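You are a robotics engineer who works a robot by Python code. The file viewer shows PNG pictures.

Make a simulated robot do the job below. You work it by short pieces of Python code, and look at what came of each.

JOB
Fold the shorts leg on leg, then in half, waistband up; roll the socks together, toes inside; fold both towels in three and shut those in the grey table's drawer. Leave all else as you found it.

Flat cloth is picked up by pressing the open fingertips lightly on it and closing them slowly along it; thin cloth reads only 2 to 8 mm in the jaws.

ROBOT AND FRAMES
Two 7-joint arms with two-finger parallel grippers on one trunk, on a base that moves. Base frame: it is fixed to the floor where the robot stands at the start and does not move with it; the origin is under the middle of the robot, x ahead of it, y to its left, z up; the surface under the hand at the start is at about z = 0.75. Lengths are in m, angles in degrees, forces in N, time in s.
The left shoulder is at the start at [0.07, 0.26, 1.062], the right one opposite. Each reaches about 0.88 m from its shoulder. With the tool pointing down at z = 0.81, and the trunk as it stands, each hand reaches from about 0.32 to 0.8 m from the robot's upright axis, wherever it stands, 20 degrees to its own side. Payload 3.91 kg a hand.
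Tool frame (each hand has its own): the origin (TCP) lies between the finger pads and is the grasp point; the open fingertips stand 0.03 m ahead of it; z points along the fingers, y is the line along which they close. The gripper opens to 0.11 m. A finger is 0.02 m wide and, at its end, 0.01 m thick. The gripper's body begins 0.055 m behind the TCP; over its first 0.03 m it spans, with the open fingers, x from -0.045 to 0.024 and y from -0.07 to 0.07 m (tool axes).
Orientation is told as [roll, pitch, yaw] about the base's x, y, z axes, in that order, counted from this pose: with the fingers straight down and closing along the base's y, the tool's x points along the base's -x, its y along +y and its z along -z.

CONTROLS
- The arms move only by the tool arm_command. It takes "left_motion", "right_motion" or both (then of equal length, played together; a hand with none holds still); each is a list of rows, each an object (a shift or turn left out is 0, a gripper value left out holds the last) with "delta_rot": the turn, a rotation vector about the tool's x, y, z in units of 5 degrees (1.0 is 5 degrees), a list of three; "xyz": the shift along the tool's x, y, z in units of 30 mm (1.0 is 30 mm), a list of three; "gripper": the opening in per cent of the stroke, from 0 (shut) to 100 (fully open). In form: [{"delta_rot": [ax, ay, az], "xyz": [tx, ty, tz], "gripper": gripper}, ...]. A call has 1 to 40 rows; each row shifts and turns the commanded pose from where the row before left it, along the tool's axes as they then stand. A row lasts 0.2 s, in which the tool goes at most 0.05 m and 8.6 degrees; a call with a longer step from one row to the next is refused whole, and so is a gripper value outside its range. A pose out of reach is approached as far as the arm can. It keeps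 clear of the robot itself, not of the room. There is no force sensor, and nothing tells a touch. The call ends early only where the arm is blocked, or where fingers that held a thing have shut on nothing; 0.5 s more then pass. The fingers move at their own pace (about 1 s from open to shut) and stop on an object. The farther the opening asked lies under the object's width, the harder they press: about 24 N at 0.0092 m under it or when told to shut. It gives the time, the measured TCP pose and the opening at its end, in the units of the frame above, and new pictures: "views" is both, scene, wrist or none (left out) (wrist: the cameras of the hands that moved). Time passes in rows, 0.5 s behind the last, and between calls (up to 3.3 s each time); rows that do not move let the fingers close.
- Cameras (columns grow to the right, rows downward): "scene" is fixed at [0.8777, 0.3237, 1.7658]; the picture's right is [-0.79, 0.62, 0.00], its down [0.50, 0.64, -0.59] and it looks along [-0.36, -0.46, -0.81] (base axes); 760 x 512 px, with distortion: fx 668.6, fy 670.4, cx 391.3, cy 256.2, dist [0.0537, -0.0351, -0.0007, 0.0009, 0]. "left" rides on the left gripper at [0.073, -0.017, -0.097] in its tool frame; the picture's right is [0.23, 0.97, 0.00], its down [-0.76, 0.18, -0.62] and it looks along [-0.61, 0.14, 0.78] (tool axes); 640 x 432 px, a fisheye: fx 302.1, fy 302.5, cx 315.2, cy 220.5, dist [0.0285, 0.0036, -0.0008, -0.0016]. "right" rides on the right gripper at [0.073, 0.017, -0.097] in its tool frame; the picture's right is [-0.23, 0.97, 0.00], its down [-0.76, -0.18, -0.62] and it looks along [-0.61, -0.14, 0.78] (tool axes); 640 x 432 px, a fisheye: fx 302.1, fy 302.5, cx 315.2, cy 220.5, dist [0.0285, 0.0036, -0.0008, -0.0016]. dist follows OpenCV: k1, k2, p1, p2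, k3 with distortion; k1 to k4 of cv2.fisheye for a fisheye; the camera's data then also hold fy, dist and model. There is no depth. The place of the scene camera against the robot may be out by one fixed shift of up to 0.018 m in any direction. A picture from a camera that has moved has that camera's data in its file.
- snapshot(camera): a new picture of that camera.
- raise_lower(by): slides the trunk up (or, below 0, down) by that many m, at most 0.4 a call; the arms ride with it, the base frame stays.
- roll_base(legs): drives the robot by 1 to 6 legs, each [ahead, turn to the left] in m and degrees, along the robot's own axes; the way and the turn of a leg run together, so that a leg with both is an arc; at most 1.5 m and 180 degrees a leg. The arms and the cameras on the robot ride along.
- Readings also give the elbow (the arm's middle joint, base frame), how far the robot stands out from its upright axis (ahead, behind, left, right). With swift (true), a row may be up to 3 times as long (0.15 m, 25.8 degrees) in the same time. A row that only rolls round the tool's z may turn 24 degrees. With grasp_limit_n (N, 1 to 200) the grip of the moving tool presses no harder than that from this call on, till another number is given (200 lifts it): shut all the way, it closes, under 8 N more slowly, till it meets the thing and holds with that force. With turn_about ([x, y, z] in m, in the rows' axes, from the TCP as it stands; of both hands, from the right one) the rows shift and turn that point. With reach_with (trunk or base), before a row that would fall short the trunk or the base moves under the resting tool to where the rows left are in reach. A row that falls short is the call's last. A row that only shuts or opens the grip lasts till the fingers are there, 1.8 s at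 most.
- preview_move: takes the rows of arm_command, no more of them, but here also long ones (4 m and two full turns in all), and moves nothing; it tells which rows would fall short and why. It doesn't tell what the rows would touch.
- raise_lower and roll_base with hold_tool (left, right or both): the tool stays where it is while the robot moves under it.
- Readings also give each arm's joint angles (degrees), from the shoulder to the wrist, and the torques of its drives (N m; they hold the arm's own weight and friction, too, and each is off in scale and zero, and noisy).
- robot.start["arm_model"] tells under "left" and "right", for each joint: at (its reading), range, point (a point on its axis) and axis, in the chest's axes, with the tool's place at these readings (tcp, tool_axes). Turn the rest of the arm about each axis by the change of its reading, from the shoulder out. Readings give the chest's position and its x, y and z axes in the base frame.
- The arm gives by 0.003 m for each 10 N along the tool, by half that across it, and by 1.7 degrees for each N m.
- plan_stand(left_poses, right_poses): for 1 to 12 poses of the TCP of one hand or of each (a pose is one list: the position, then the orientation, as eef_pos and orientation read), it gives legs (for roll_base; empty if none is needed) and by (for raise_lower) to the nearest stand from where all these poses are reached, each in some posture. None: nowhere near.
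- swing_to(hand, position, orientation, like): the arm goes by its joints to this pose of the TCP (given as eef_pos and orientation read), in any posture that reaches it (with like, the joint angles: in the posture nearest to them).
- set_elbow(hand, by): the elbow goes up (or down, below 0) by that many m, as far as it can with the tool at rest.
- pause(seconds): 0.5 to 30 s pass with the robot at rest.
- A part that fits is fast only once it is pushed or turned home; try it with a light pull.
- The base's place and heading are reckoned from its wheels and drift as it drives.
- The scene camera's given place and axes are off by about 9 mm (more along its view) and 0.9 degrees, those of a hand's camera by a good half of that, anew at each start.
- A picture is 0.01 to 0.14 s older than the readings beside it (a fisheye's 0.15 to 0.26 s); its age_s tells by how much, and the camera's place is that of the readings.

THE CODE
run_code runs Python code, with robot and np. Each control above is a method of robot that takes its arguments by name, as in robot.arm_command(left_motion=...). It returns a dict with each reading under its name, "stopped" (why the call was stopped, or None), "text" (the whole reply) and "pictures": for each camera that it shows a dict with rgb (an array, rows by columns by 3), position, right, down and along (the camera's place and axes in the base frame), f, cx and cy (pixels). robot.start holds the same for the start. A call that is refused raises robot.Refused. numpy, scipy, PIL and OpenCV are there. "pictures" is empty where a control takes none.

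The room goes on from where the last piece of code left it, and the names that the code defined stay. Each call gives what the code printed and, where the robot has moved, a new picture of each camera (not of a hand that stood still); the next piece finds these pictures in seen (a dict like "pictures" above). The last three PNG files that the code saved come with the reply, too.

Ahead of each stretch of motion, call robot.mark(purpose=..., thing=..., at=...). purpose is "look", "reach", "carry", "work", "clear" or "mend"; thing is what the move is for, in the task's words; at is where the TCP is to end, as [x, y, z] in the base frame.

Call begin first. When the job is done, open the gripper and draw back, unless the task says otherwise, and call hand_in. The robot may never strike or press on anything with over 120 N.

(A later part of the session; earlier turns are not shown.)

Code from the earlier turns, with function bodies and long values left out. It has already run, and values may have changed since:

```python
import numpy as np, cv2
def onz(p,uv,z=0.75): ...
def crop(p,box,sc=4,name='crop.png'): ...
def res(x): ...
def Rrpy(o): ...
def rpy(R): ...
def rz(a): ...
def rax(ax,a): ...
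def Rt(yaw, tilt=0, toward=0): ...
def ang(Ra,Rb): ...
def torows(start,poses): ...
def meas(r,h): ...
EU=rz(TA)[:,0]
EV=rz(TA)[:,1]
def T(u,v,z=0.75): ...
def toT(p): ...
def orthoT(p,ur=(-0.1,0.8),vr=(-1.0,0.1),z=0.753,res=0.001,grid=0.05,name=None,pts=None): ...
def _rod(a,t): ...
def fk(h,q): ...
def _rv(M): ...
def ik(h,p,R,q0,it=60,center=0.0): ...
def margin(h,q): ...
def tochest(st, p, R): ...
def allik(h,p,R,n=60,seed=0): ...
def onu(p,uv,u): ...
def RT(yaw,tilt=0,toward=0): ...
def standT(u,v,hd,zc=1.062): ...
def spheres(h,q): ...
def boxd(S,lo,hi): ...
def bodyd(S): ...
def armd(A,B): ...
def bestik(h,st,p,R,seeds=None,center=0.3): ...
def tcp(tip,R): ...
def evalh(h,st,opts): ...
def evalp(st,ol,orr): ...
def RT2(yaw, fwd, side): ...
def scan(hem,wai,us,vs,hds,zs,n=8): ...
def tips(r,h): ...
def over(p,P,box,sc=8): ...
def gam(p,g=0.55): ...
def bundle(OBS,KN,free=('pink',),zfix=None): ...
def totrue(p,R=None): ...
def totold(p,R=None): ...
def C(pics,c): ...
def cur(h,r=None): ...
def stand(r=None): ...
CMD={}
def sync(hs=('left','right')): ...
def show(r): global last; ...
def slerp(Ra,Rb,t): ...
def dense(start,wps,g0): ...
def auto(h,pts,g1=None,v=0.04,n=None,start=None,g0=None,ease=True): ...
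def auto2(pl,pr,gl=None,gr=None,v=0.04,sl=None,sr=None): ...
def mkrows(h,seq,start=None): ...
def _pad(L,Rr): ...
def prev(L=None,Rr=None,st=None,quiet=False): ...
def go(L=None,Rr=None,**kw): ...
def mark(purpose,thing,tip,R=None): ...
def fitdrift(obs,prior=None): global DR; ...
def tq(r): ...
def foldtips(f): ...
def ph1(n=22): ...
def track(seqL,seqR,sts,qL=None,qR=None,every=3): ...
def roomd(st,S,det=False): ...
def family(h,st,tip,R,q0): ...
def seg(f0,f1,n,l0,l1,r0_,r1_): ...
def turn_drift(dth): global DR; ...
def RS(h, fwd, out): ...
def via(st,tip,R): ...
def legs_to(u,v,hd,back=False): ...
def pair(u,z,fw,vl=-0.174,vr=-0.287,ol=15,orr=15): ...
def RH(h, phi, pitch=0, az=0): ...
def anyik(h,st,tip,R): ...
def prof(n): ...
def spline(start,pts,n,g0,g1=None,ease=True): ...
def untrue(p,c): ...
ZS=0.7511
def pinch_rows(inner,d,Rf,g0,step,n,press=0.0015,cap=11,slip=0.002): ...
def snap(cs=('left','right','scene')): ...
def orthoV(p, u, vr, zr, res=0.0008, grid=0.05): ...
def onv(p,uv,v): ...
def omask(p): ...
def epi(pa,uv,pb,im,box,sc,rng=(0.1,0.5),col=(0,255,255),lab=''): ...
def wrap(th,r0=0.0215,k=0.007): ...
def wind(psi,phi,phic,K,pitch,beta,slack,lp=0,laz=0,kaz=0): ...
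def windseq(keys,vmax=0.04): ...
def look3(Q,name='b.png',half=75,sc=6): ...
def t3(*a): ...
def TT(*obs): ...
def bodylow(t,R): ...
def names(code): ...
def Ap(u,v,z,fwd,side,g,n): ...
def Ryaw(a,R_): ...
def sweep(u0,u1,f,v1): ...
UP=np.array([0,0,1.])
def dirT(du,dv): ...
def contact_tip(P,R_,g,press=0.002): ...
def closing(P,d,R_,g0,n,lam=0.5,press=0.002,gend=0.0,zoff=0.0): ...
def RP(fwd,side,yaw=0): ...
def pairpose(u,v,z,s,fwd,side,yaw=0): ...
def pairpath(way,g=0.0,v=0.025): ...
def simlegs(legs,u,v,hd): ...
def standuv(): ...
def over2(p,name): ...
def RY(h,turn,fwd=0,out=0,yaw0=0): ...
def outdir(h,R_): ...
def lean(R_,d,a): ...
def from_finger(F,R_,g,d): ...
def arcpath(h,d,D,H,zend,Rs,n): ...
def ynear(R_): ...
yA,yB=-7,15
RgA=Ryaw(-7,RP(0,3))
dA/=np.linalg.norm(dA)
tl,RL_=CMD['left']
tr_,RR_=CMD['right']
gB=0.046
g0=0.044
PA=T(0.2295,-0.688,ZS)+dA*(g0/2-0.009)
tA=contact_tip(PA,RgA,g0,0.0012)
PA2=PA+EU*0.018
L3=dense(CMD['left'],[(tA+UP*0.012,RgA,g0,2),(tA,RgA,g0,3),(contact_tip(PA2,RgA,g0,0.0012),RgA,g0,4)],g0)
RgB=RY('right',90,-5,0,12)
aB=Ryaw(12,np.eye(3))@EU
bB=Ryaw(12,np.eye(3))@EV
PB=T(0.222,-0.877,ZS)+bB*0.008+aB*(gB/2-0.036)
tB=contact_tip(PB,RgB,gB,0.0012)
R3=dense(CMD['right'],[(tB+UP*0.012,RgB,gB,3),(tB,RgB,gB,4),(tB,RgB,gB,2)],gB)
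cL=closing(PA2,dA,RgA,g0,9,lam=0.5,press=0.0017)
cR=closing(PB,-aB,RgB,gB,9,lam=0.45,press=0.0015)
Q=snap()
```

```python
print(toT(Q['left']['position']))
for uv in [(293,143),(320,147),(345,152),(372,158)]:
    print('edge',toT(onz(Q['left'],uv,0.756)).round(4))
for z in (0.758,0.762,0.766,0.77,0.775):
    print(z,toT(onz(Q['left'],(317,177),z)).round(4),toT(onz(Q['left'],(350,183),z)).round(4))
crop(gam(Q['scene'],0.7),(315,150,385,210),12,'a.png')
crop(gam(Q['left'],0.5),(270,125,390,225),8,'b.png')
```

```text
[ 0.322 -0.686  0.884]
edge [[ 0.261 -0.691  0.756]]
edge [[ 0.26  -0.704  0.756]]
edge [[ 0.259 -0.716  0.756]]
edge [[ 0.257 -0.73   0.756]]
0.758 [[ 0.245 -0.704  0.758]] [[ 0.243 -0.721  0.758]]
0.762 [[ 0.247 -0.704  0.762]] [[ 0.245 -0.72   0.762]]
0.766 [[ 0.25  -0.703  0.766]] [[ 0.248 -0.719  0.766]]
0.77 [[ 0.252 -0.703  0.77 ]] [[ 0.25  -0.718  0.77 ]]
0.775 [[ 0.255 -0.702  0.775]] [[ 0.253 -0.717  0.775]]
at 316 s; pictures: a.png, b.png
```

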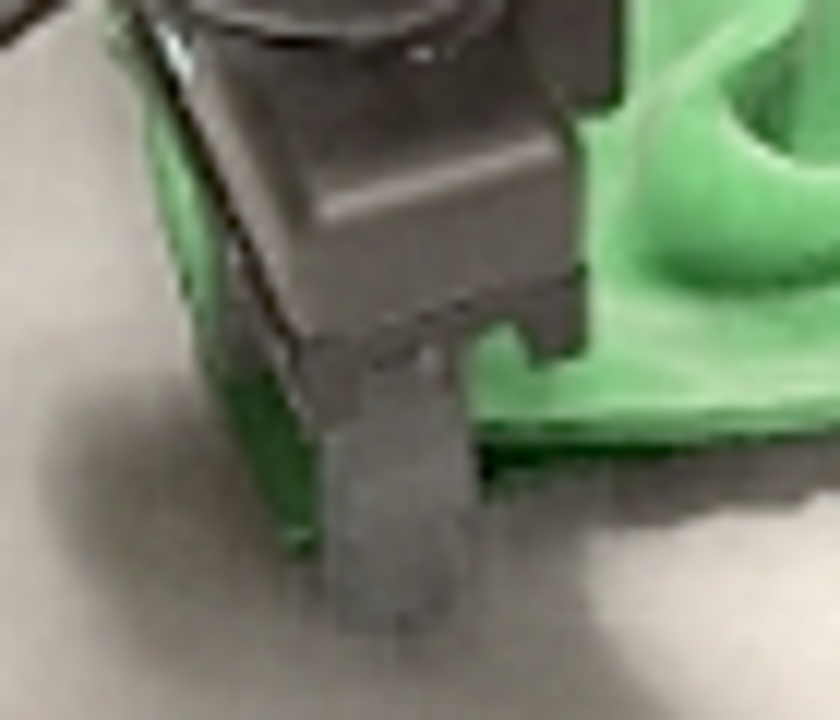

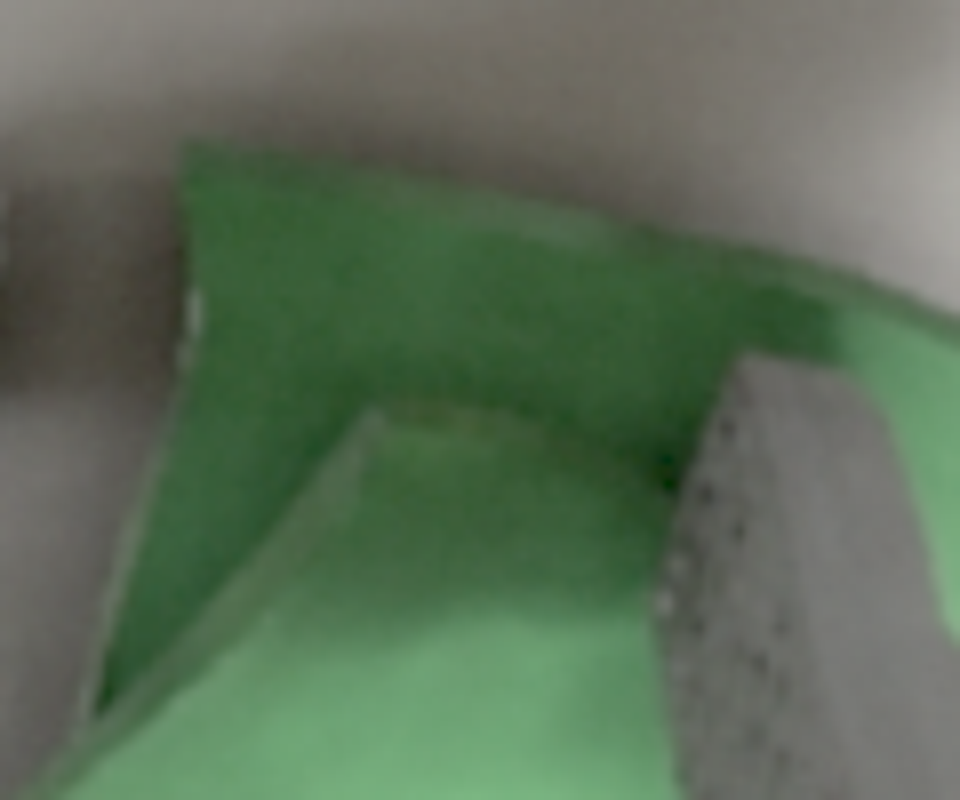

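```python
PA3=T(0.2605,-0.7045,ZS)
tl,RL_=CMD['left']
tA3=contact_tip(PA3,RgA,g0,0.0015)
L3=dense(CMD['left'],[(tl+UP*0.009,RgA,g0,1),(tA3+UP*0.009,RgA,g0,2),(tA3,RgA,g0,2)],g0)
cL=closing(PA3,dA,RgA,g0,9,lam=0.85,press=0.0018)
RgB2=RY('right',90,-9,0,12)
R3=dense(CMD['right'],[(contact_tip(PB,RgB2,gB,0.0012),RgB2,gB,5)],gB)
cR=[]
for i,g in enumerate(np.linspace(gB,0,10)[1:]):
    R_=RY('right',90,-9+4*min(1,i/5),0,12); ge=max(g,0.005)
    cR.append((contact_tip(PB+aB*0.3*(gB-ge),R_,ge,0.0015),R_,float(g)))
prev(L3+cL,R3+cR)
mark('work','green towel',*cL[-1][:2])
r=go(L3+cL,R3+cR)
Q=snap()
crop(gam(Q['left'],0.7),(200,60,440,260),4,'a.png')
crop(gam(Q['right'],0.6),(200,60,440,260),4,'b.png')
```

```text
preview: every row is in reach
t 319.8 stopped None | standT [-0.291 -0.608  1.137] -0.6
  left tip [ 0.257 -0.719  0.752] err [-1.9 -0.6  2.2] 0.3 rpyT [  3.   0. 173.] gap 0.0037 q [92, -23, -126, 49, -59, 25, -17]
  right tip [ 0.217 -0.869  0.757] err [-2.3  0.7  6.9] 0.3 rpyT [  5.  -0. 102.] gap 0.0077 q [98, 28, -124, 96, -62, 9, 54]
at 320 s; pictures: scene, right, left, a.png, b.png
```

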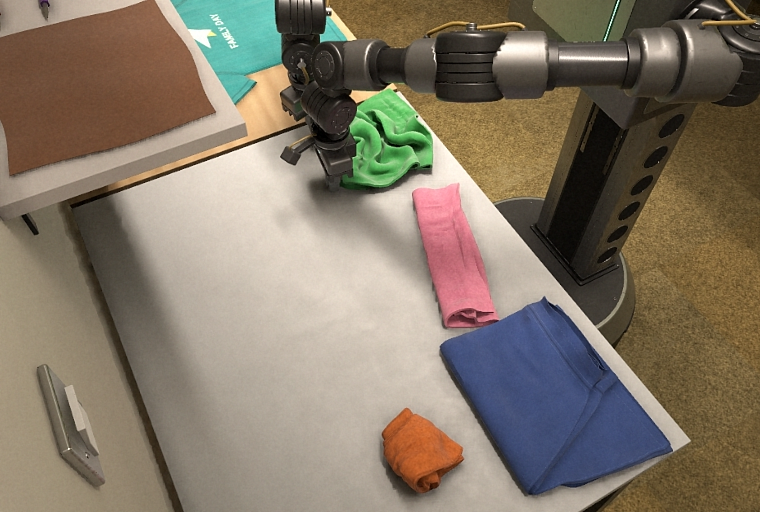

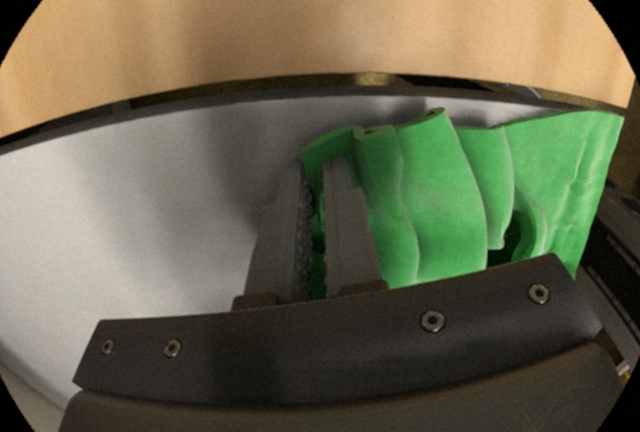

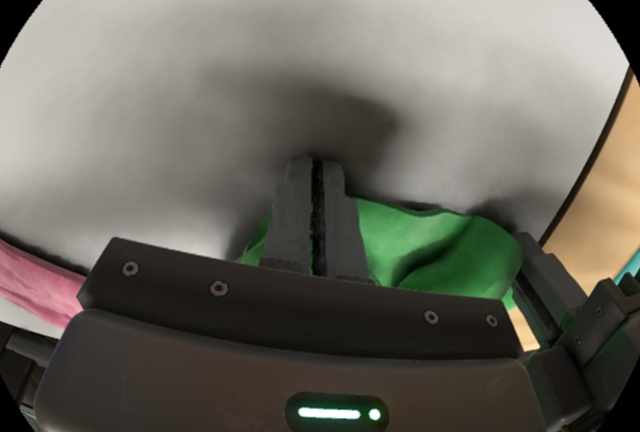

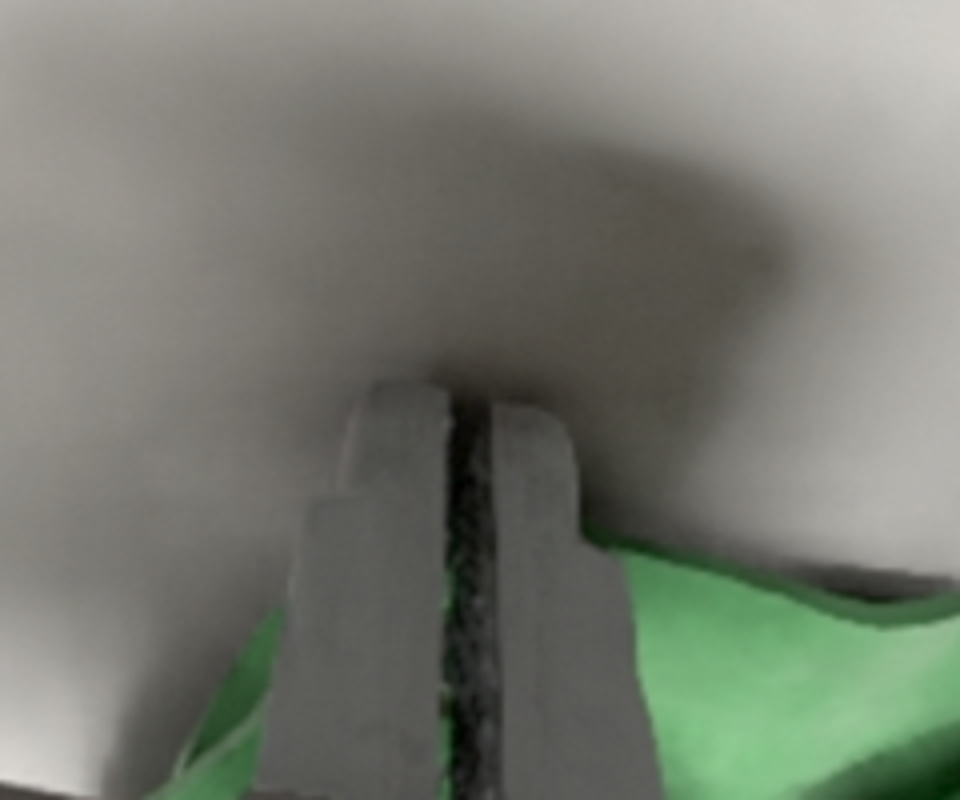

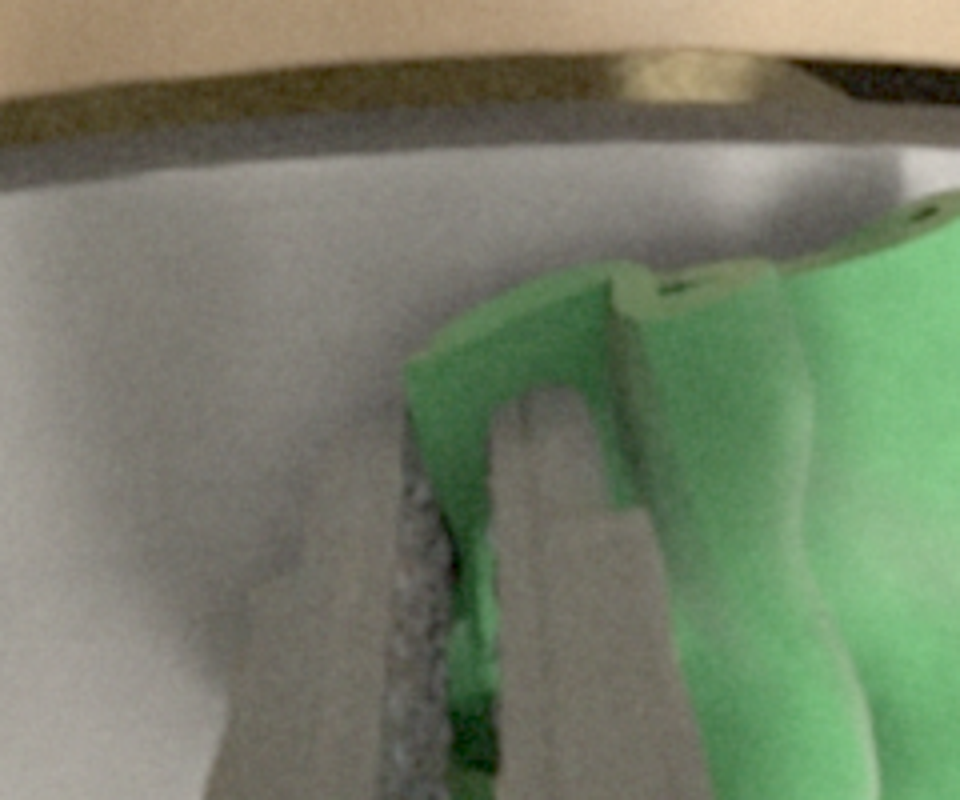

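```python
tl,RL_=CMD['left']; tr_,RR_=CMD['right']
RL2=Ryaw(-7,RP(4,8))
L3=dense(CMD['left'],[(tl+UP*0.028-EU*0.002+EV*0.004,RL2,0.0,4)],0.0)
R3=dense(CMD['right'],[(tr_+UP*0.03,RR_,0.0,4)],0.0)
prev(L3,R3)
mark('carry','green towel',*L3[-1][:2])
r=go(L3,R3)
Q=snap()
crop(gam(Q['left'],0.7),(200,100,440,280),4,'a.png')
crop(gam(Q['right'],0.6),(200,60,440,260),4,'b.png')
```

```text
preview: every row is in reach
t 321.1 stopped None | standT [-0.291 -0.608  1.134] -0.6
  left tip [ 0.256 -0.716  0.778] err [-0.4 -1.7 -0.1] 0.3 rpyT [  8.   4. 173.] gap 0.0035 q [96, -15, -118, 66, -56, 14, -12]
  right tip [ 0.22  -0.87   0.781] err [-0.1 -0.2  0.1] 0.4 rpyT [  5.  -0. 102.] gap 0.0055 q [102, 28, -125, 99, -62, 10, 56]
at 321 s; pictures: scene, right, left, a.png, b.png
```

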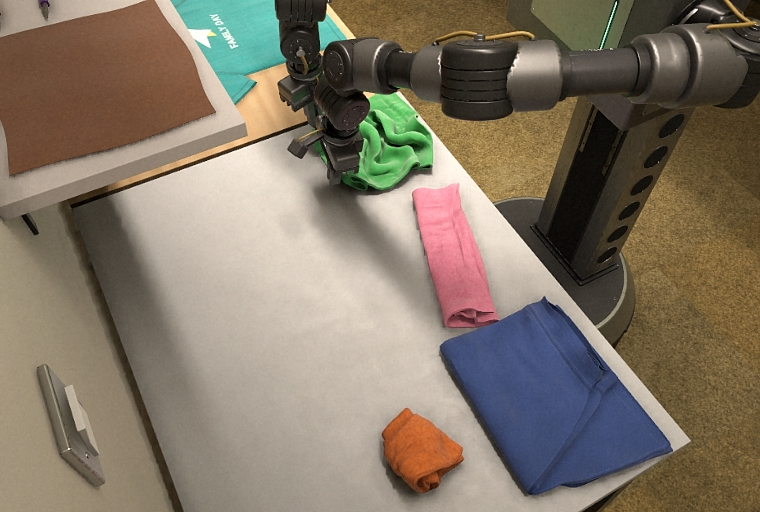

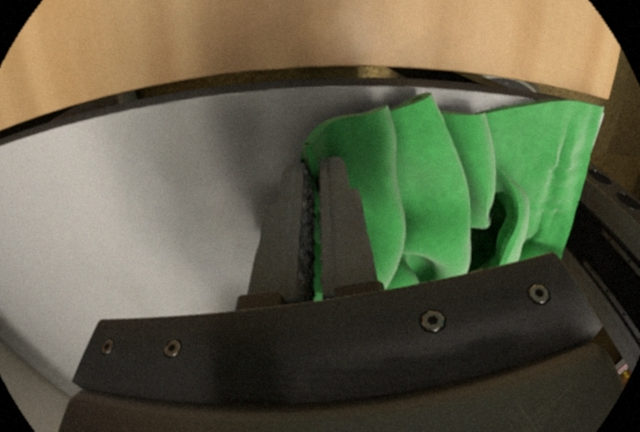

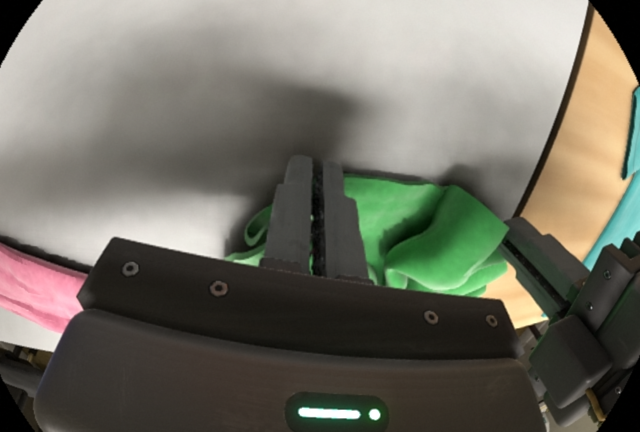

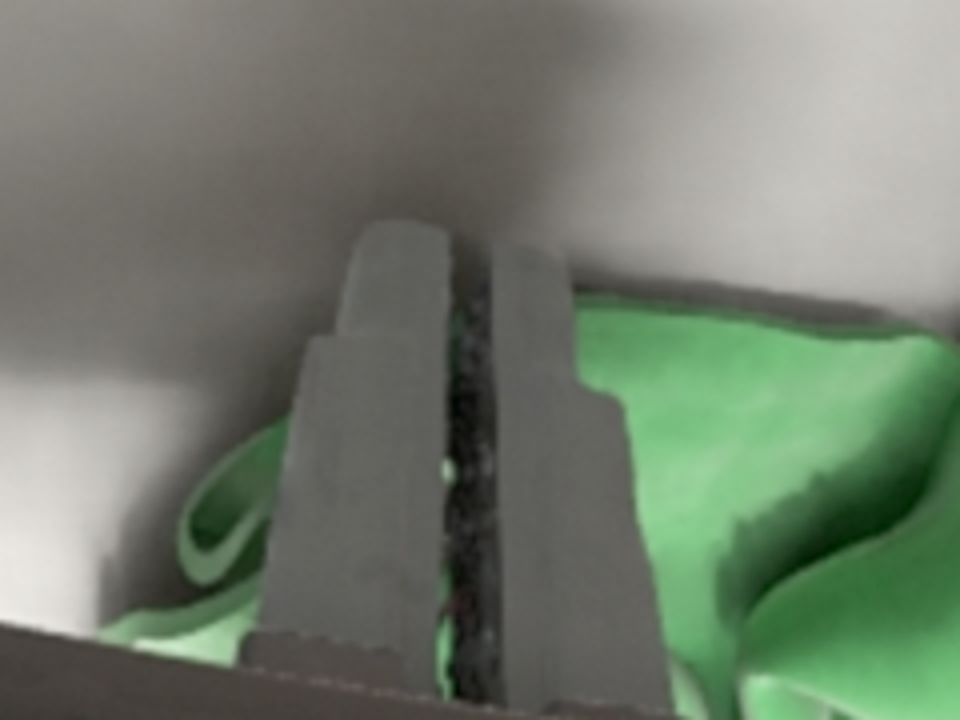

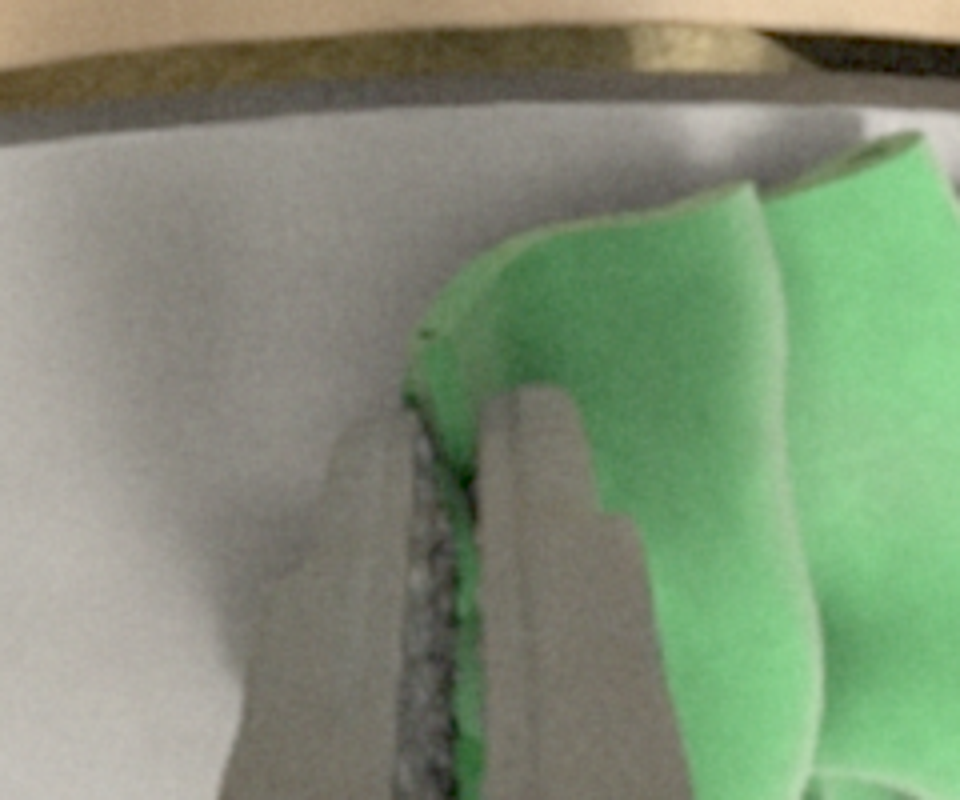

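```python
pl=[(T(0.25,-0.70,0.87),Ryaw(-7,RP(8,14))),(T(0.25,-0.675,1.0),Ryaw(-7,RP(10,16)))]
pr=[(T(0.225,-0.875,0.87),RY('right',90,0,3,6)),(T(0.24,-0.89,1.0),RY('right',90,3,6,0))]
L3,R3=auto2(pl,pr,0.0,0.0,v=0.025)
L3=[(t,R,0.0) for t,R,g in L3]; R3=[(t,R,0.0) for t,R,g in R3]
prev(L3,R3)
o=track(L3,R3,[stand()]*len(L3))
mark('carry','green towel',*L3[-1][:2])
r=go(L3,R3)
Q=snap()
```

```text
preview: every row is in reach
0 hd -1 e 0.000 0.000 [  93.  -12. -110.   67.  -62.    9.  -15.] [ 100.   30. -118.   99.  -68.    9.   55.] arms 0.043 body 0.038 0.128 room 0.130 0.135
3 hd -1 e 0.000 0.000 [  99.   -4. -104.   80.  -63.    7.  -11.] [ 107.   35. -116.  104.  -70.   12.   61.] arms 0.077 body 0.054 0.136 room 0.170 0.176
6 hd -1 e 0.000 0.000 [ 107.   -0. -103.   87.  -62.   12.   -6.] [ 117.   37. -116.  105.  -71.   18.   63.] arms 0.107 body 0.059 0.137 room 0.129 0.163
9 hd -1 e 0.000 0.000 [ 115.    3. -103.   89.  -61.   18.   -5.] [ 125.   37. -118.  103.  -72.   26.   64.] arms 0.132 body 0.060 0.136 room 0.110 0.135
10 hd -1 e 0.000 0.000 [ 117.    3. -103.   89.  -61.   19.   -5.] [ 126.   37. -118.  102.  -72.   27.   63.] arms 0.135 body 0.060 0.136 room 0.109 0.133
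t 323.8 stopped None | standT [-0.291 -0.608  1.135] -0.6
  left tip [ 0.249 -0.676  1.   ] err [-1.1 -1.3 -0.2] 0.5 rpyT [ 16.  10. 173.] gap 0.0035 q [116, 2, -101, 88, -62, 19, -6]
  right tip [ 0.239 -0.89   1.   ] err [-0.8  0.1  0.3] 0.3 rpyT [-3. -6. 90.] gap 0.0053 q [125, 38, -116, 102, -74, 26, 63]
at 324 s; pictures: scene, right, left
```

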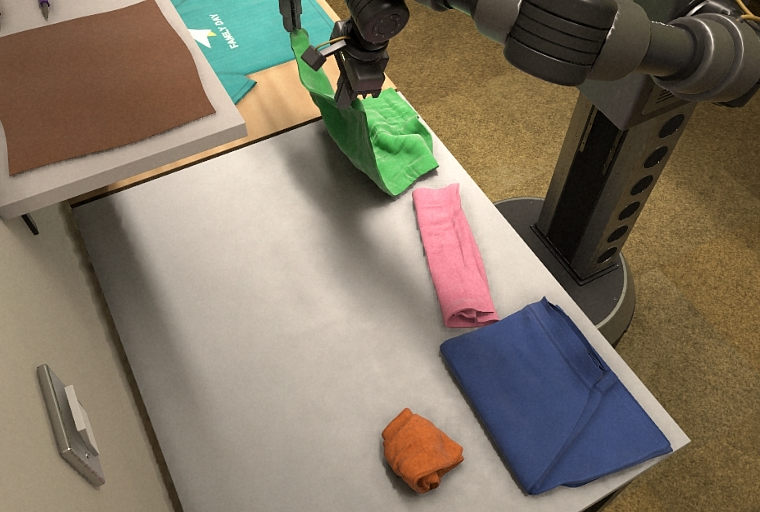

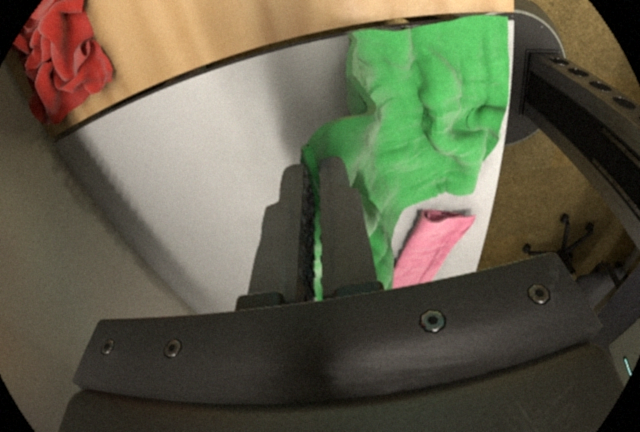

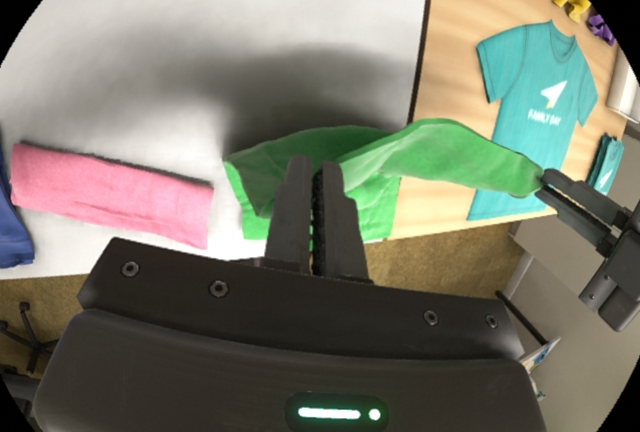

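```python
crop(gam(Q['scene'],0.8),(270,10,460,210),5,'a.png')
crop(gam(Q['left'],0.8),(210,100,570,260),3,'b.png')
c=orthoT(gam(Q['right'],0.6),(-0.03,0.30),(-0.96,-0.60),0.757,0.0004,0.05,'c.png')
```

```text
at 324 s; pictures: a.png, b.png, c.png
```

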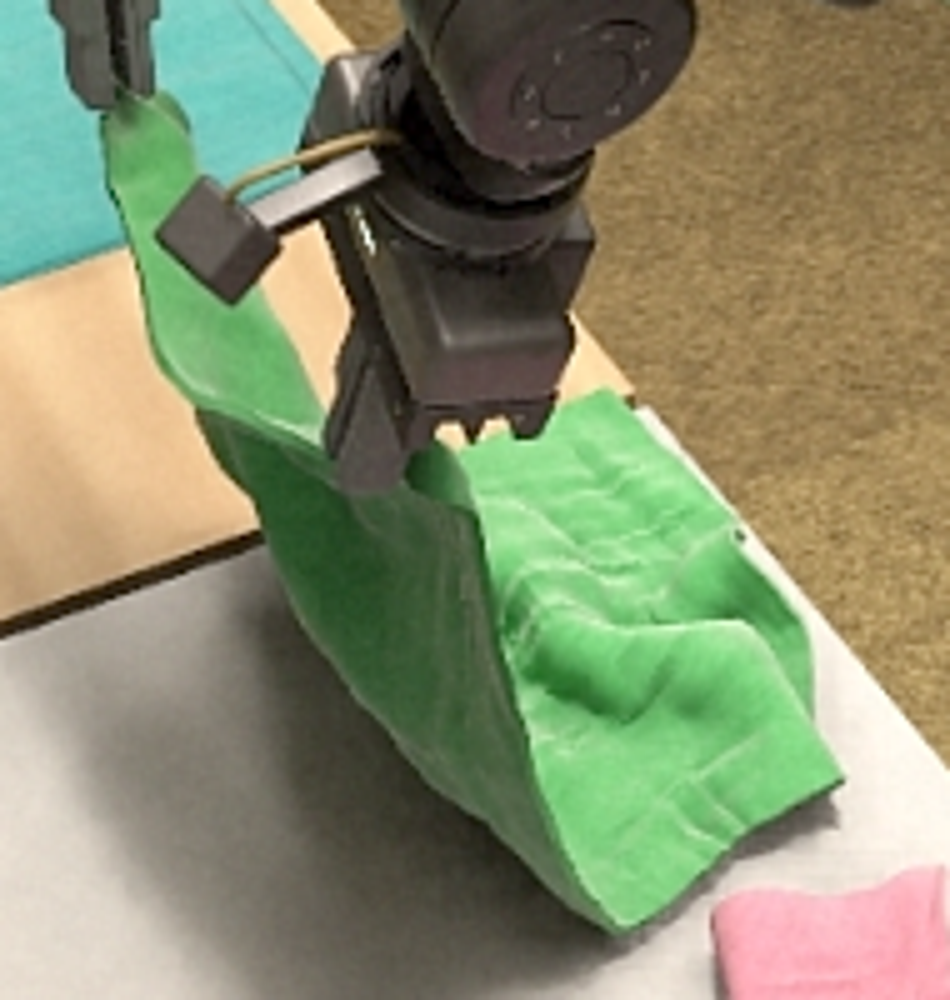

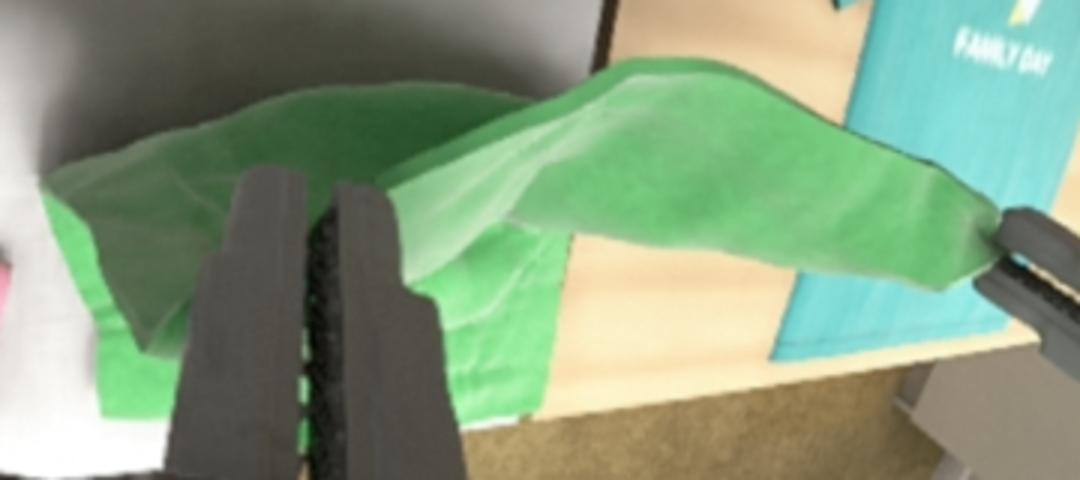

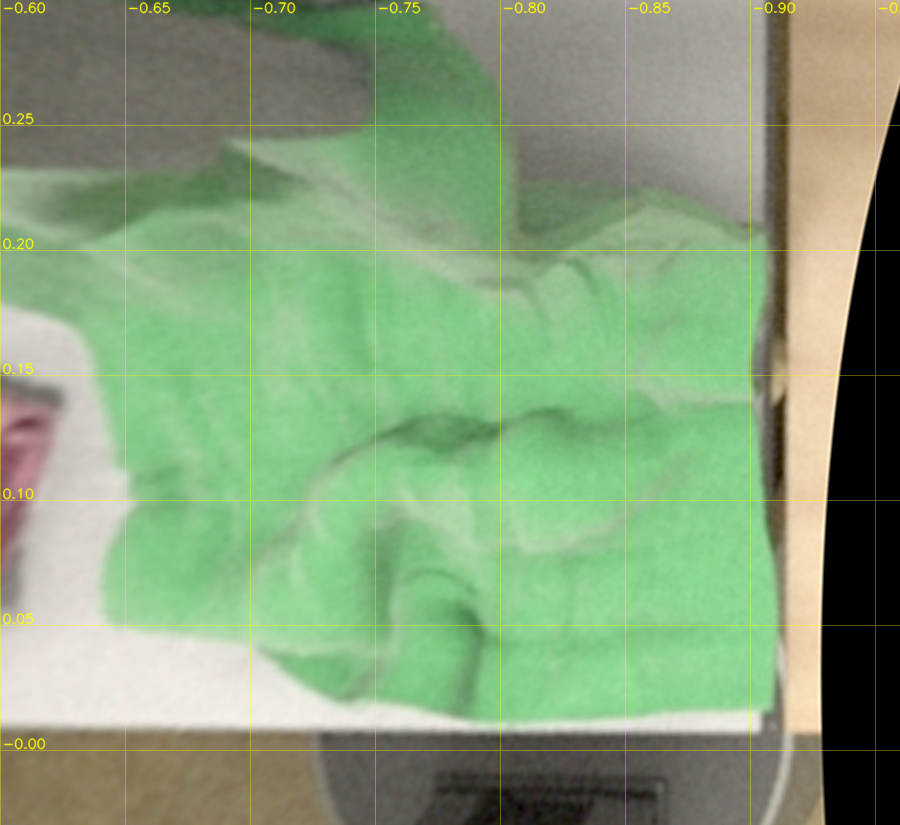

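```python
print([j['range'] for j in robot.start['arm_model']['left']['joints']] if 'joints' in robot.start['arm_model']['left'] else robot.start['arm_model']['left'])
def gpair(u,v,z,s,fwd,outL,outR,yaw=0,turnL=0):
    c=T(u,v,z); e=Ryaw(yaw,np.eye(3))@EV
    return (c+e*s/2,RY('left',turnL,fwd,outL,yaw)),(c-e*s/2,RY('right',90,fwd,outR,yaw))
def gpath(way,v=0.03,sl=None,sr=None):
    A,B=auto2([w[0] for w in way],[w[1] for w in way],0.0,0.0,v=v,sl=sl,sr=sr)
    return [(t,R,0.0) for t,R,_ in A],[(t,R,0.0) for t,R,_ in B]
up=[gpair(0.255,-0.78,1.14,0.225,22,14,5),gpair(0.30,-0.775,1.29,0.23,38,12,4)]
L3,R3=gpath(up)
dn=[gpair(0.36,-0.775,1.26,0.235,40,12,4),gpair(0.30,-0.775,1.17,0.24,25,14,4),gpair(0.19,-0.775,1.06,0.24,8,16,3),gpair(0.06,-0.775,0.94,0.24,-8,18,3),gpair(0.01,-0.775,0.89,0.24,-12,18,3),gpair(0.18,-0.775,0.78,0.24,0,10,0)]
L4,R4=gpath(dn,sl=L3[-1][:2],sr=R3[-1][:2])
prev(L3,R3)
o=track(L3+L4,R3+R4,[stand()]*len(L3+L4))
```

```text
{'at': [145.08, -10.67, -131.45, 97.81, -28.56, 47.06, -155.2], 'range': [[-66.0, 170.0], [-23.0, 147.0], [-147.0, 147.0], [2.0, 144.0], [-84.0, 84.0], [-115.0, 115.0], [-172.0, 172.0]], 'point': [[0.0699, 0.188, 0.0], [0.0699, 0.2604, 0.0], [0.1337, 0.2394, 0.0915], [0.2971, 0.1676, 0.2897], [0.4051, -0.0048, 0.1737], [0.4565, -0.0287, 0.1209], [0.4564, -0.0288, 0.0659]], 'axis': [[0.0, -1.0, 0.0002], [-0.82, 0.0001, 0.5723], [-0.5624, 0.185, -0.8059], [0.6848, 0.6504, -0.3286], [-0.6202, 0.2834, -0.7315], [0.4186, 0.9082, -0.0031], [0.002, 0.0024, 1.0]], 'slides': [False, False, False, False, False, False, False], 'tcp': [0.4561, -0.0291, -0.0691], 'tool_axes': [[-1.0, -0.0009, 0.002], [-0.0009, 1.0, -0.0024], [-0.002, -0.0024, -1.0]]}
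preview: every row is in reach
0 hd -1 e 0.000 0.000 [ 118.    3. -102.   89.  -61.   19.   -3.] [ 128.   38. -117.  103.  -72.   26.   64.] arms 0.136 body 0.060 0.136 room 0.112 0.134
3 hd -1 e 0.000 0.000 [ 129.    2. -102.   90.  -63.   21.    5.] [ 137.   39. -116.  106.  -74.   24.   66.] arms 0.135 body 0.049 0.137 room 0.129 0.149
6 hd -1 e 0.000 0.000 [ 139.    0. -104.   86.  -65.   24.    7.] [ 145.   38. -114.  103.  -75.   23.   65.] arms 0.130 body 0.038 0.134 room 0.160 0.165
9 hd -1 e 0.000 0.000 [ 146.   -3. -106.   75.  -68.   26.   -0.] [ 150.   34. -114.   93.  -76.   23.   60.] arms 0.127 body 0.029 0.125 room 0.158 0.157
12 hd -1 e 0.000 0.000 [ 146.   -6. -109.   66.  -69.   27.   -6.] [ 150.   31. -114.   86.  -76.   21.   56.] arms 0.127 body 0.022 0.119 room 0.147 0.147
15 hd -1 e 0.000 0.000 [ 140.   -7. -109.   59.  -68.   22.  -12.] [ 143.   30. -113.   81.  -73.   16.   53.] arms 0.130 body 0.018 0.116 room 0.093 0.094
18 hd -1 e 0.000 0.000 [ 138.   -4. -108.   66.  -67.   23.   -8.] [ 142.   31. -115.   85.  -74.   20.   55.] arms 0.136 body 0.026 0.118 room 0.097 0.097
21 hd -1 e 0.000 0.000 [ 135.   -0. -106.   78.  -65.   24.   -1.] [ 142.   34. -116.   93.  -74.   23.   59.] arms 0.144 body 0.039 0.125 room 0.120 0.125
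24 hd -1 e 0.000 0.000 [ 133.    3. -104.   87.  -64.   24.    6.] [ 141.   36. -117.  102.  -74.   25.   64.] arms 0.147 body 0.048 0.131 room 0.126 0.142
27 hd -1 e 0.000 0.000 [ 130.    5. -102.   96.  -62.   24.   11.] [ 140.   39. -117.  110.  -75.   27.   68.] arms 0.149 body 0.056 0.136 room 0.148 0.169
30 hd -1 e 0.000 0.000 [ 126.    7. -100.  103.  -60.   23.   17.] [ 137.   41. -117.  117.  -74.   28.   73.] arms 0.151 body 0.063 0.142 room 0.175 0.198
33 hd -1 e 0.000 0.000 [121.   8. -98. 111. -58.  21.  22.] [ 134.   44. -116.  125.  -74.   28.   79.] arms 0.153 body 0.069 0.148 room 0.205 0.229
36 hd -1 e 0.000 0.000 [116.   8. -97. 117. -57.  18.  26.] [ 129.   46. -114.  132.  -73.   27.   84.] arms 0.154 body 0.073 0.153 room 0.239 0.265
39 hd -1 e 0.000 0.000 [110.   8. -97. 122. -56.  14.  29.] [ 124.   47. -114.  138.  -72.   25.   88.] arms 0.156 body 0.075 0.157 room 0.272 0.280
42 hd -1 e 0.000 0.002 [104.   5. -98. 127. -55.   7.  33.] [ 133.   40. -141.  144.  -50.   16.   91.] arms 0.156 body 0.073 0.142 room 0.230 0.237
45 hd -1 e 0.000 0.001 [ 100.    3. -101.  126.  -57.    2.   32.] [ 125.   40. -138.  144.  -52.    7.   91.] arms 0.150 body 0.069 0.144 room 0.197 0.203
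48 hd -1 e 0.000 0.000 [  98.    1. -104.  120.  -59.   -1.   27.] [ 106.   46. -117.  140.  -70.    2.   90.] arms 0.144 body 0.066 0.156 room 0.168 0.173
51 hd -1 e 0.000 0.000 [  95.    1. -106.  109.  -61.   -2.   17.] [ 101.   43. -116.  127.  -70.   -2.   81.] arms 0.138 body 0.067 0.152 room 0.141 0.144
54 hd -1 e 0.000 0.000 [  92.    0. -107.   93.  -63.    1.    4.] [  97.   39. -114.  112.  -69.   -2.   70.] arms 0.133 body 0.065 0.145 room 0.122 0.125
at 325 s; pictures: scene
```

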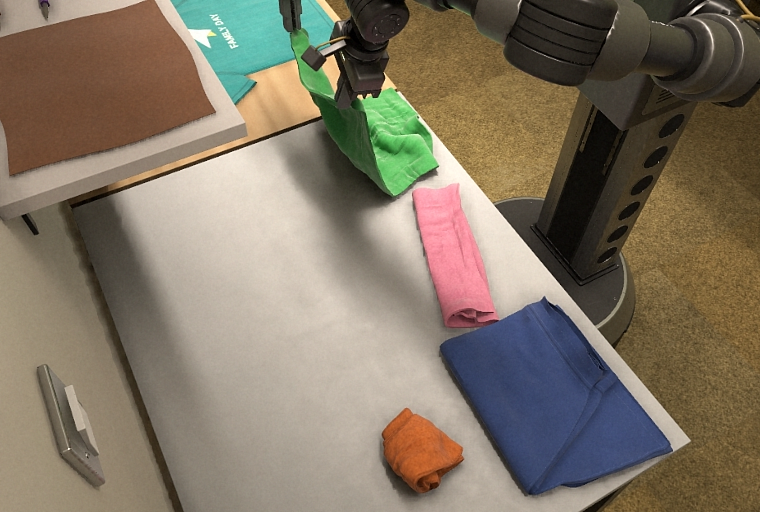

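```python
mark('carry','green towel',*L3[-1][:2])
r=go(L3,R3)
Q=snap()
crop(gam(Q['scene'],0.8),(200,0,460,230),4,'a.png')
```

```text
t 327.7 stopped None | standT [-0.291 -0.608  1.135] -0.6
  left tip [ 0.299 -0.662  1.29 ] err [-0.5 -2.4 -0.4] 0.1 rpyT [  15.   37. -171.] gap 0.0035 q [146, -6, -105, 66, -72, 25, -7]
  right tip [ 0.299 -0.89   1.29 ] err [-0.7 -0.3 -0.1] 0.3 rpyT [-38.  -4.  90.] gap 0.0048 q [154, 31, -119, 89, -72, 24, 59]
at 328 s; pictures: scene, right, left, a.png
```

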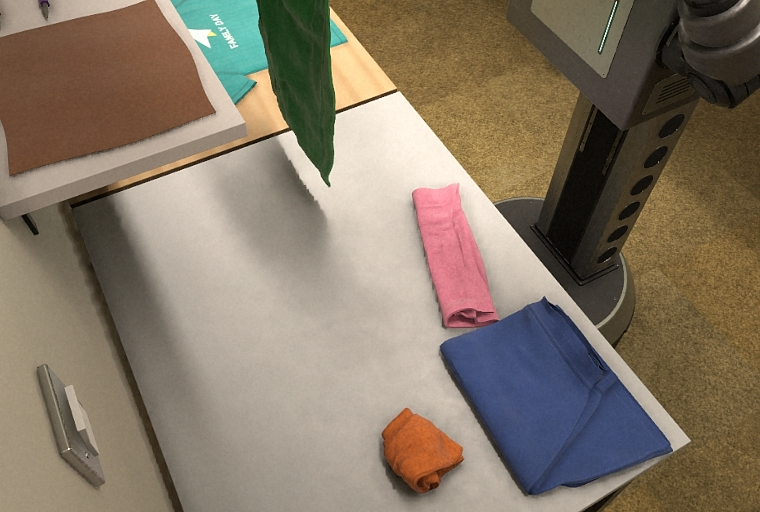

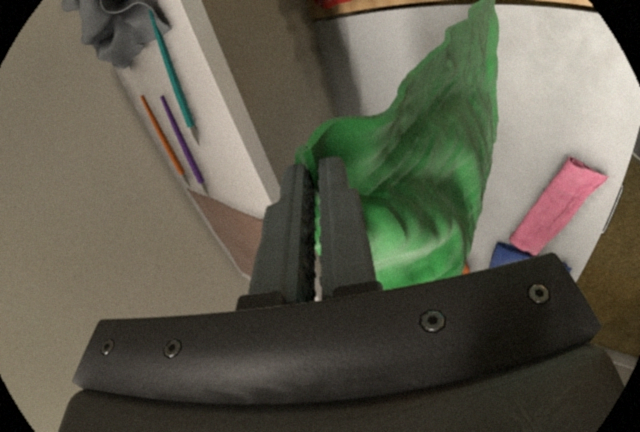

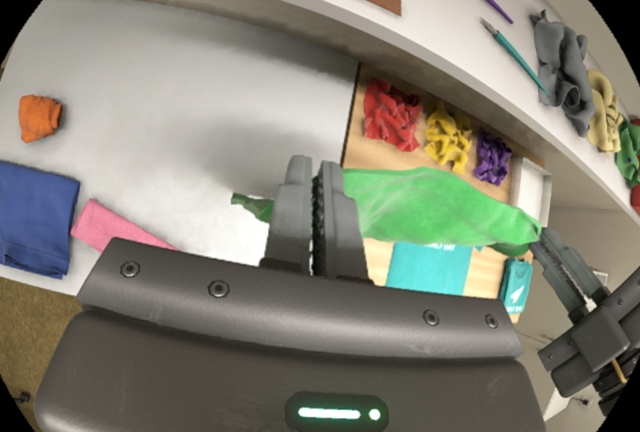

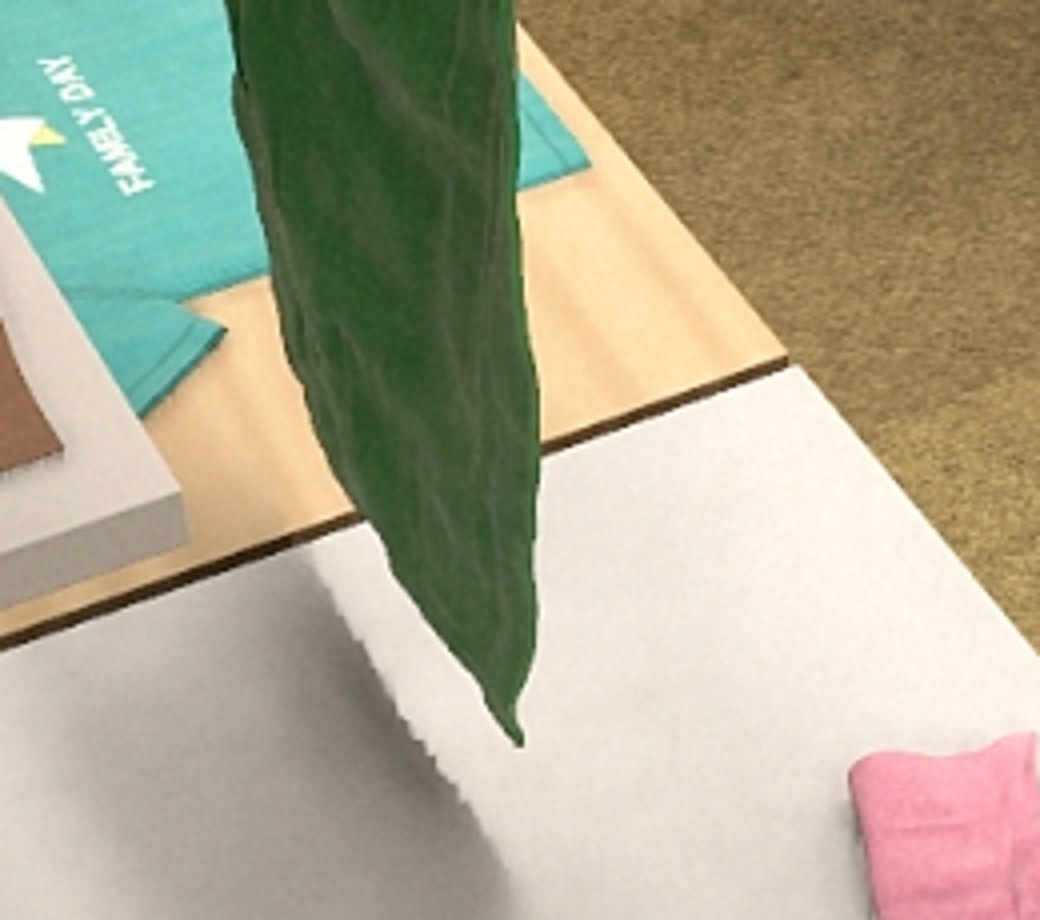

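```python
X=TT(('scene',(330,186)),('left',(232,196)))
for u in (0.28,0.30,0.32): print(onu(Q['scene'],(273,92),u))
crop(gam(Q['left'],0.8),(210,130,570,280),3,'b.png')
crop(gam(Q['right'],0.6),(270,0,520,300),3,'c.png')
```

```text
[ 0.289 -0.661  0.83 ] [[0.4, -0.0], [0.2, -0.3]]
[ 0.28  -0.943  0.828]
[ 0.3   -0.88   0.886]
[ 0.32  -0.816  0.944]
at 328 s; pictures: b.png, c.png
```

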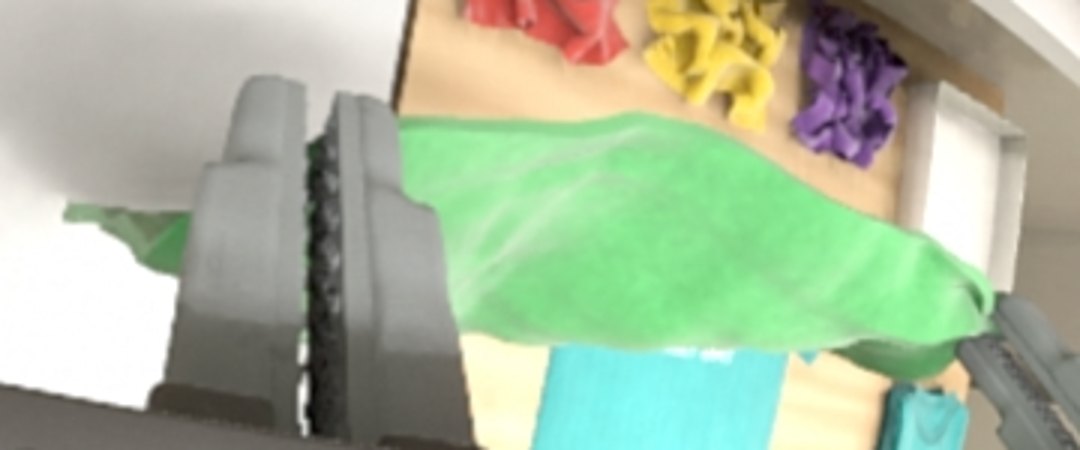

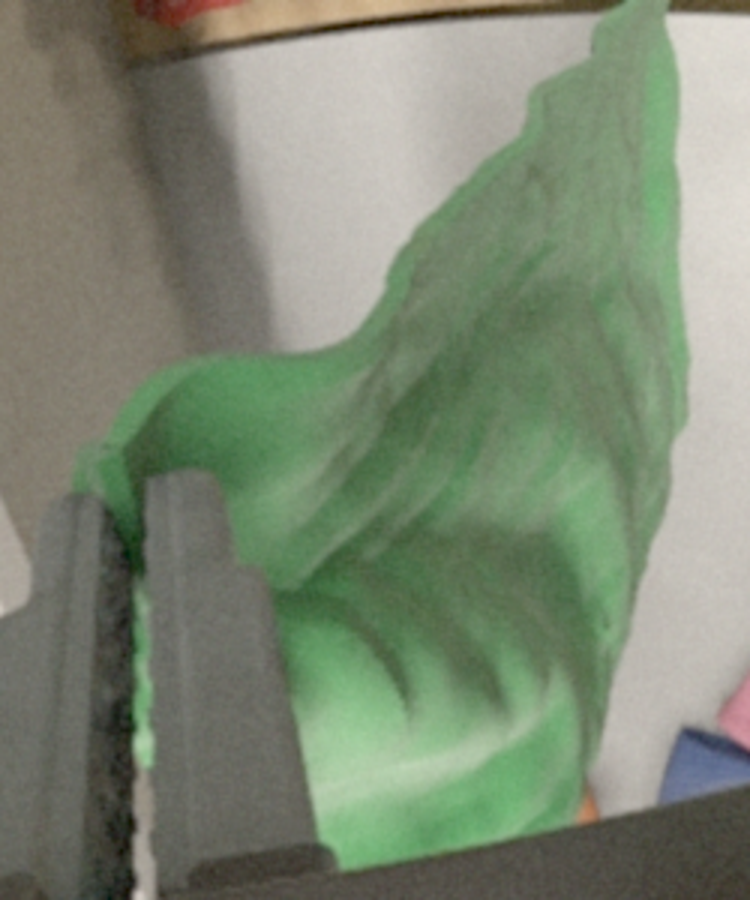

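```python
dn=[gpair(0.37,-0.74,1.265,0.24,40,12,4,4),gpair(0.375,-0.735,1.215,0.243,36,12,4,6),gpair(0.30,-0.745,1.14,0.245,22,14,4,6),gpair(0.18,-0.77,1.03,0.245,4,16,3,6),gpair(0.055,-0.793,0.92,0.245,-14,17,3,6)]
L4,R4=gpath(dn,v=0.026)
print(len(L4))
prev(L4,R4)
o=track(L4,R4,[stand()]*len(L4))
```

```text
27
preview: every row is in reach
0 hd -1 e 0.000 0.000 [ 146.   -5. -108.   66.  -70.   26.   -7.] [ 150.   30. -115.   86.  -75.   22.   56.] arms 0.128 body 0.023 0.117 room 0.147 0.147
3 hd -1 e 0.000 0.000 [ 141.   -4. -110.   64.  -69.   21.   -9.] [ 142.   26. -112.   76.  -72.   18.   50.] arms 0.135 body 0.027 0.106 room 0.094 0.086
6 hd -1 e 0.000 0.000 [ 136.   -1. -110.   70.  -69.   18.   -4.] [ 136.   27. -111.   76.  -70.   17.   48.] arms 0.140 body 0.036 0.108 room 0.078 0.050
9 hd -1 e 0.000 0.000 [ 135.    3. -107.   82.  -67.   21.    4.] [ 136.   29. -114.   85.  -72.   22.   52.] arms 0.146 body 0.047 0.115 room 0.110 0.086
12 hd -1 e 0.000 0.000 [ 133.    6. -105.   92.  -64.   22.   12.] [ 137.   33. -116.   96.  -72.   25.   57.] arms 0.151 body 0.055 0.123 room 0.128 0.114
15 hd -1 e 0.000 0.000 [ 129.    7. -102.  101.  -62.   22.   19.] [ 136.   36. -117.  105.  -73.   27.   61.] arms 0.153 body 0.061 0.131 room 0.158 0.148
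18 hd -1 e 0.000 0.000 [ 123.    8. -100.  108.  -59.   21.   25.] [ 133.   39. -118.  114.  -74.   28.   65.] arms 0.156 body 0.067 0.139 room 0.190 0.183
21 hd -1 e 0.000 0.000 [117.   7. -98. 114. -57.  19.  30.] [ 130.   42. -118.  121.  -74.   29.   69.] arms 0.157 body 0.070 0.146 room 0.226 0.222
24 hd -1 e 0.000 0.000 [110.   6. -97. 118. -56.  16.  33.] [ 124.   45. -118.  128.  -74.   28.   72.] arms 0.158 body 0.071 0.153 room 0.272 0.263
26 hd -1 e 0.000 0.000 [106.   5. -97. 119. -55.  14.  34.] [ 121.   46. -119.  130.  -74.   27.   73.] arms 0.158 body 0.072 0.155 room 0.253 0.260
at 330 s; pictures: scene
```

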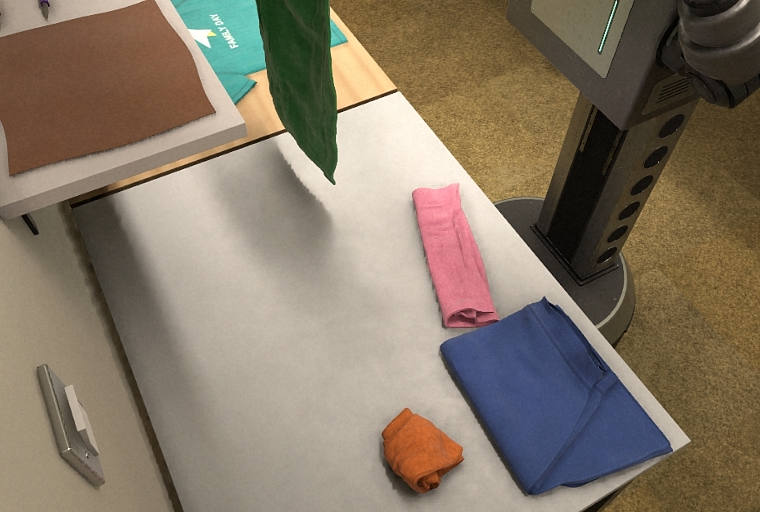

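```python
dn=[gpair(0.365,-0.745,1.275,0.238,40,12,4,4),gpair(0.393,-0.735,1.24,0.242,39,12,4,6),gpair(0.345,-0.738,1.195,0.244,32,13,4,6),gpair(0.285,-0.748,1.135,0.245,20,14,4,6),gpair(0.175,-0.77,1.03,0.245,4,16,3,6),gpair(0.06,-0.792,0.925,0.245,-14,17,3,6)]
L4,R4=gpath(dn,v=0.028)
prev(L4,R4)
mark('work','green towel',*L4[-1][:2])
r=go(L4,R4)
Q=snap()
a=orthoT(Q['scene'],(-0.05,0.45),(-1.0,-0.52),0.757,0.0005,0.05,'a.png')
```

```text
preview: every row is in reach
t 336.3 stopped None | standT [-0.291 -0.608  1.136] -0.6
  left tip [ 0.047 -0.673  0.924] err [-0.4 -2.4 -0.5] 0.3 rpyT [  17.  -13. -178.] gap 0.0035 q [106, 5, -96, 118, -57, 15, 33]
  right tip [ 0.072 -0.914  0.926] err [-0.7 -0.4  1.3] 0.1 rpyT [14. -3. 96.] gap 0.0046 q [126, 44, -125, 129, -69, 29, 73]
at 337 s; pictures: scene, right, left, a.png
```

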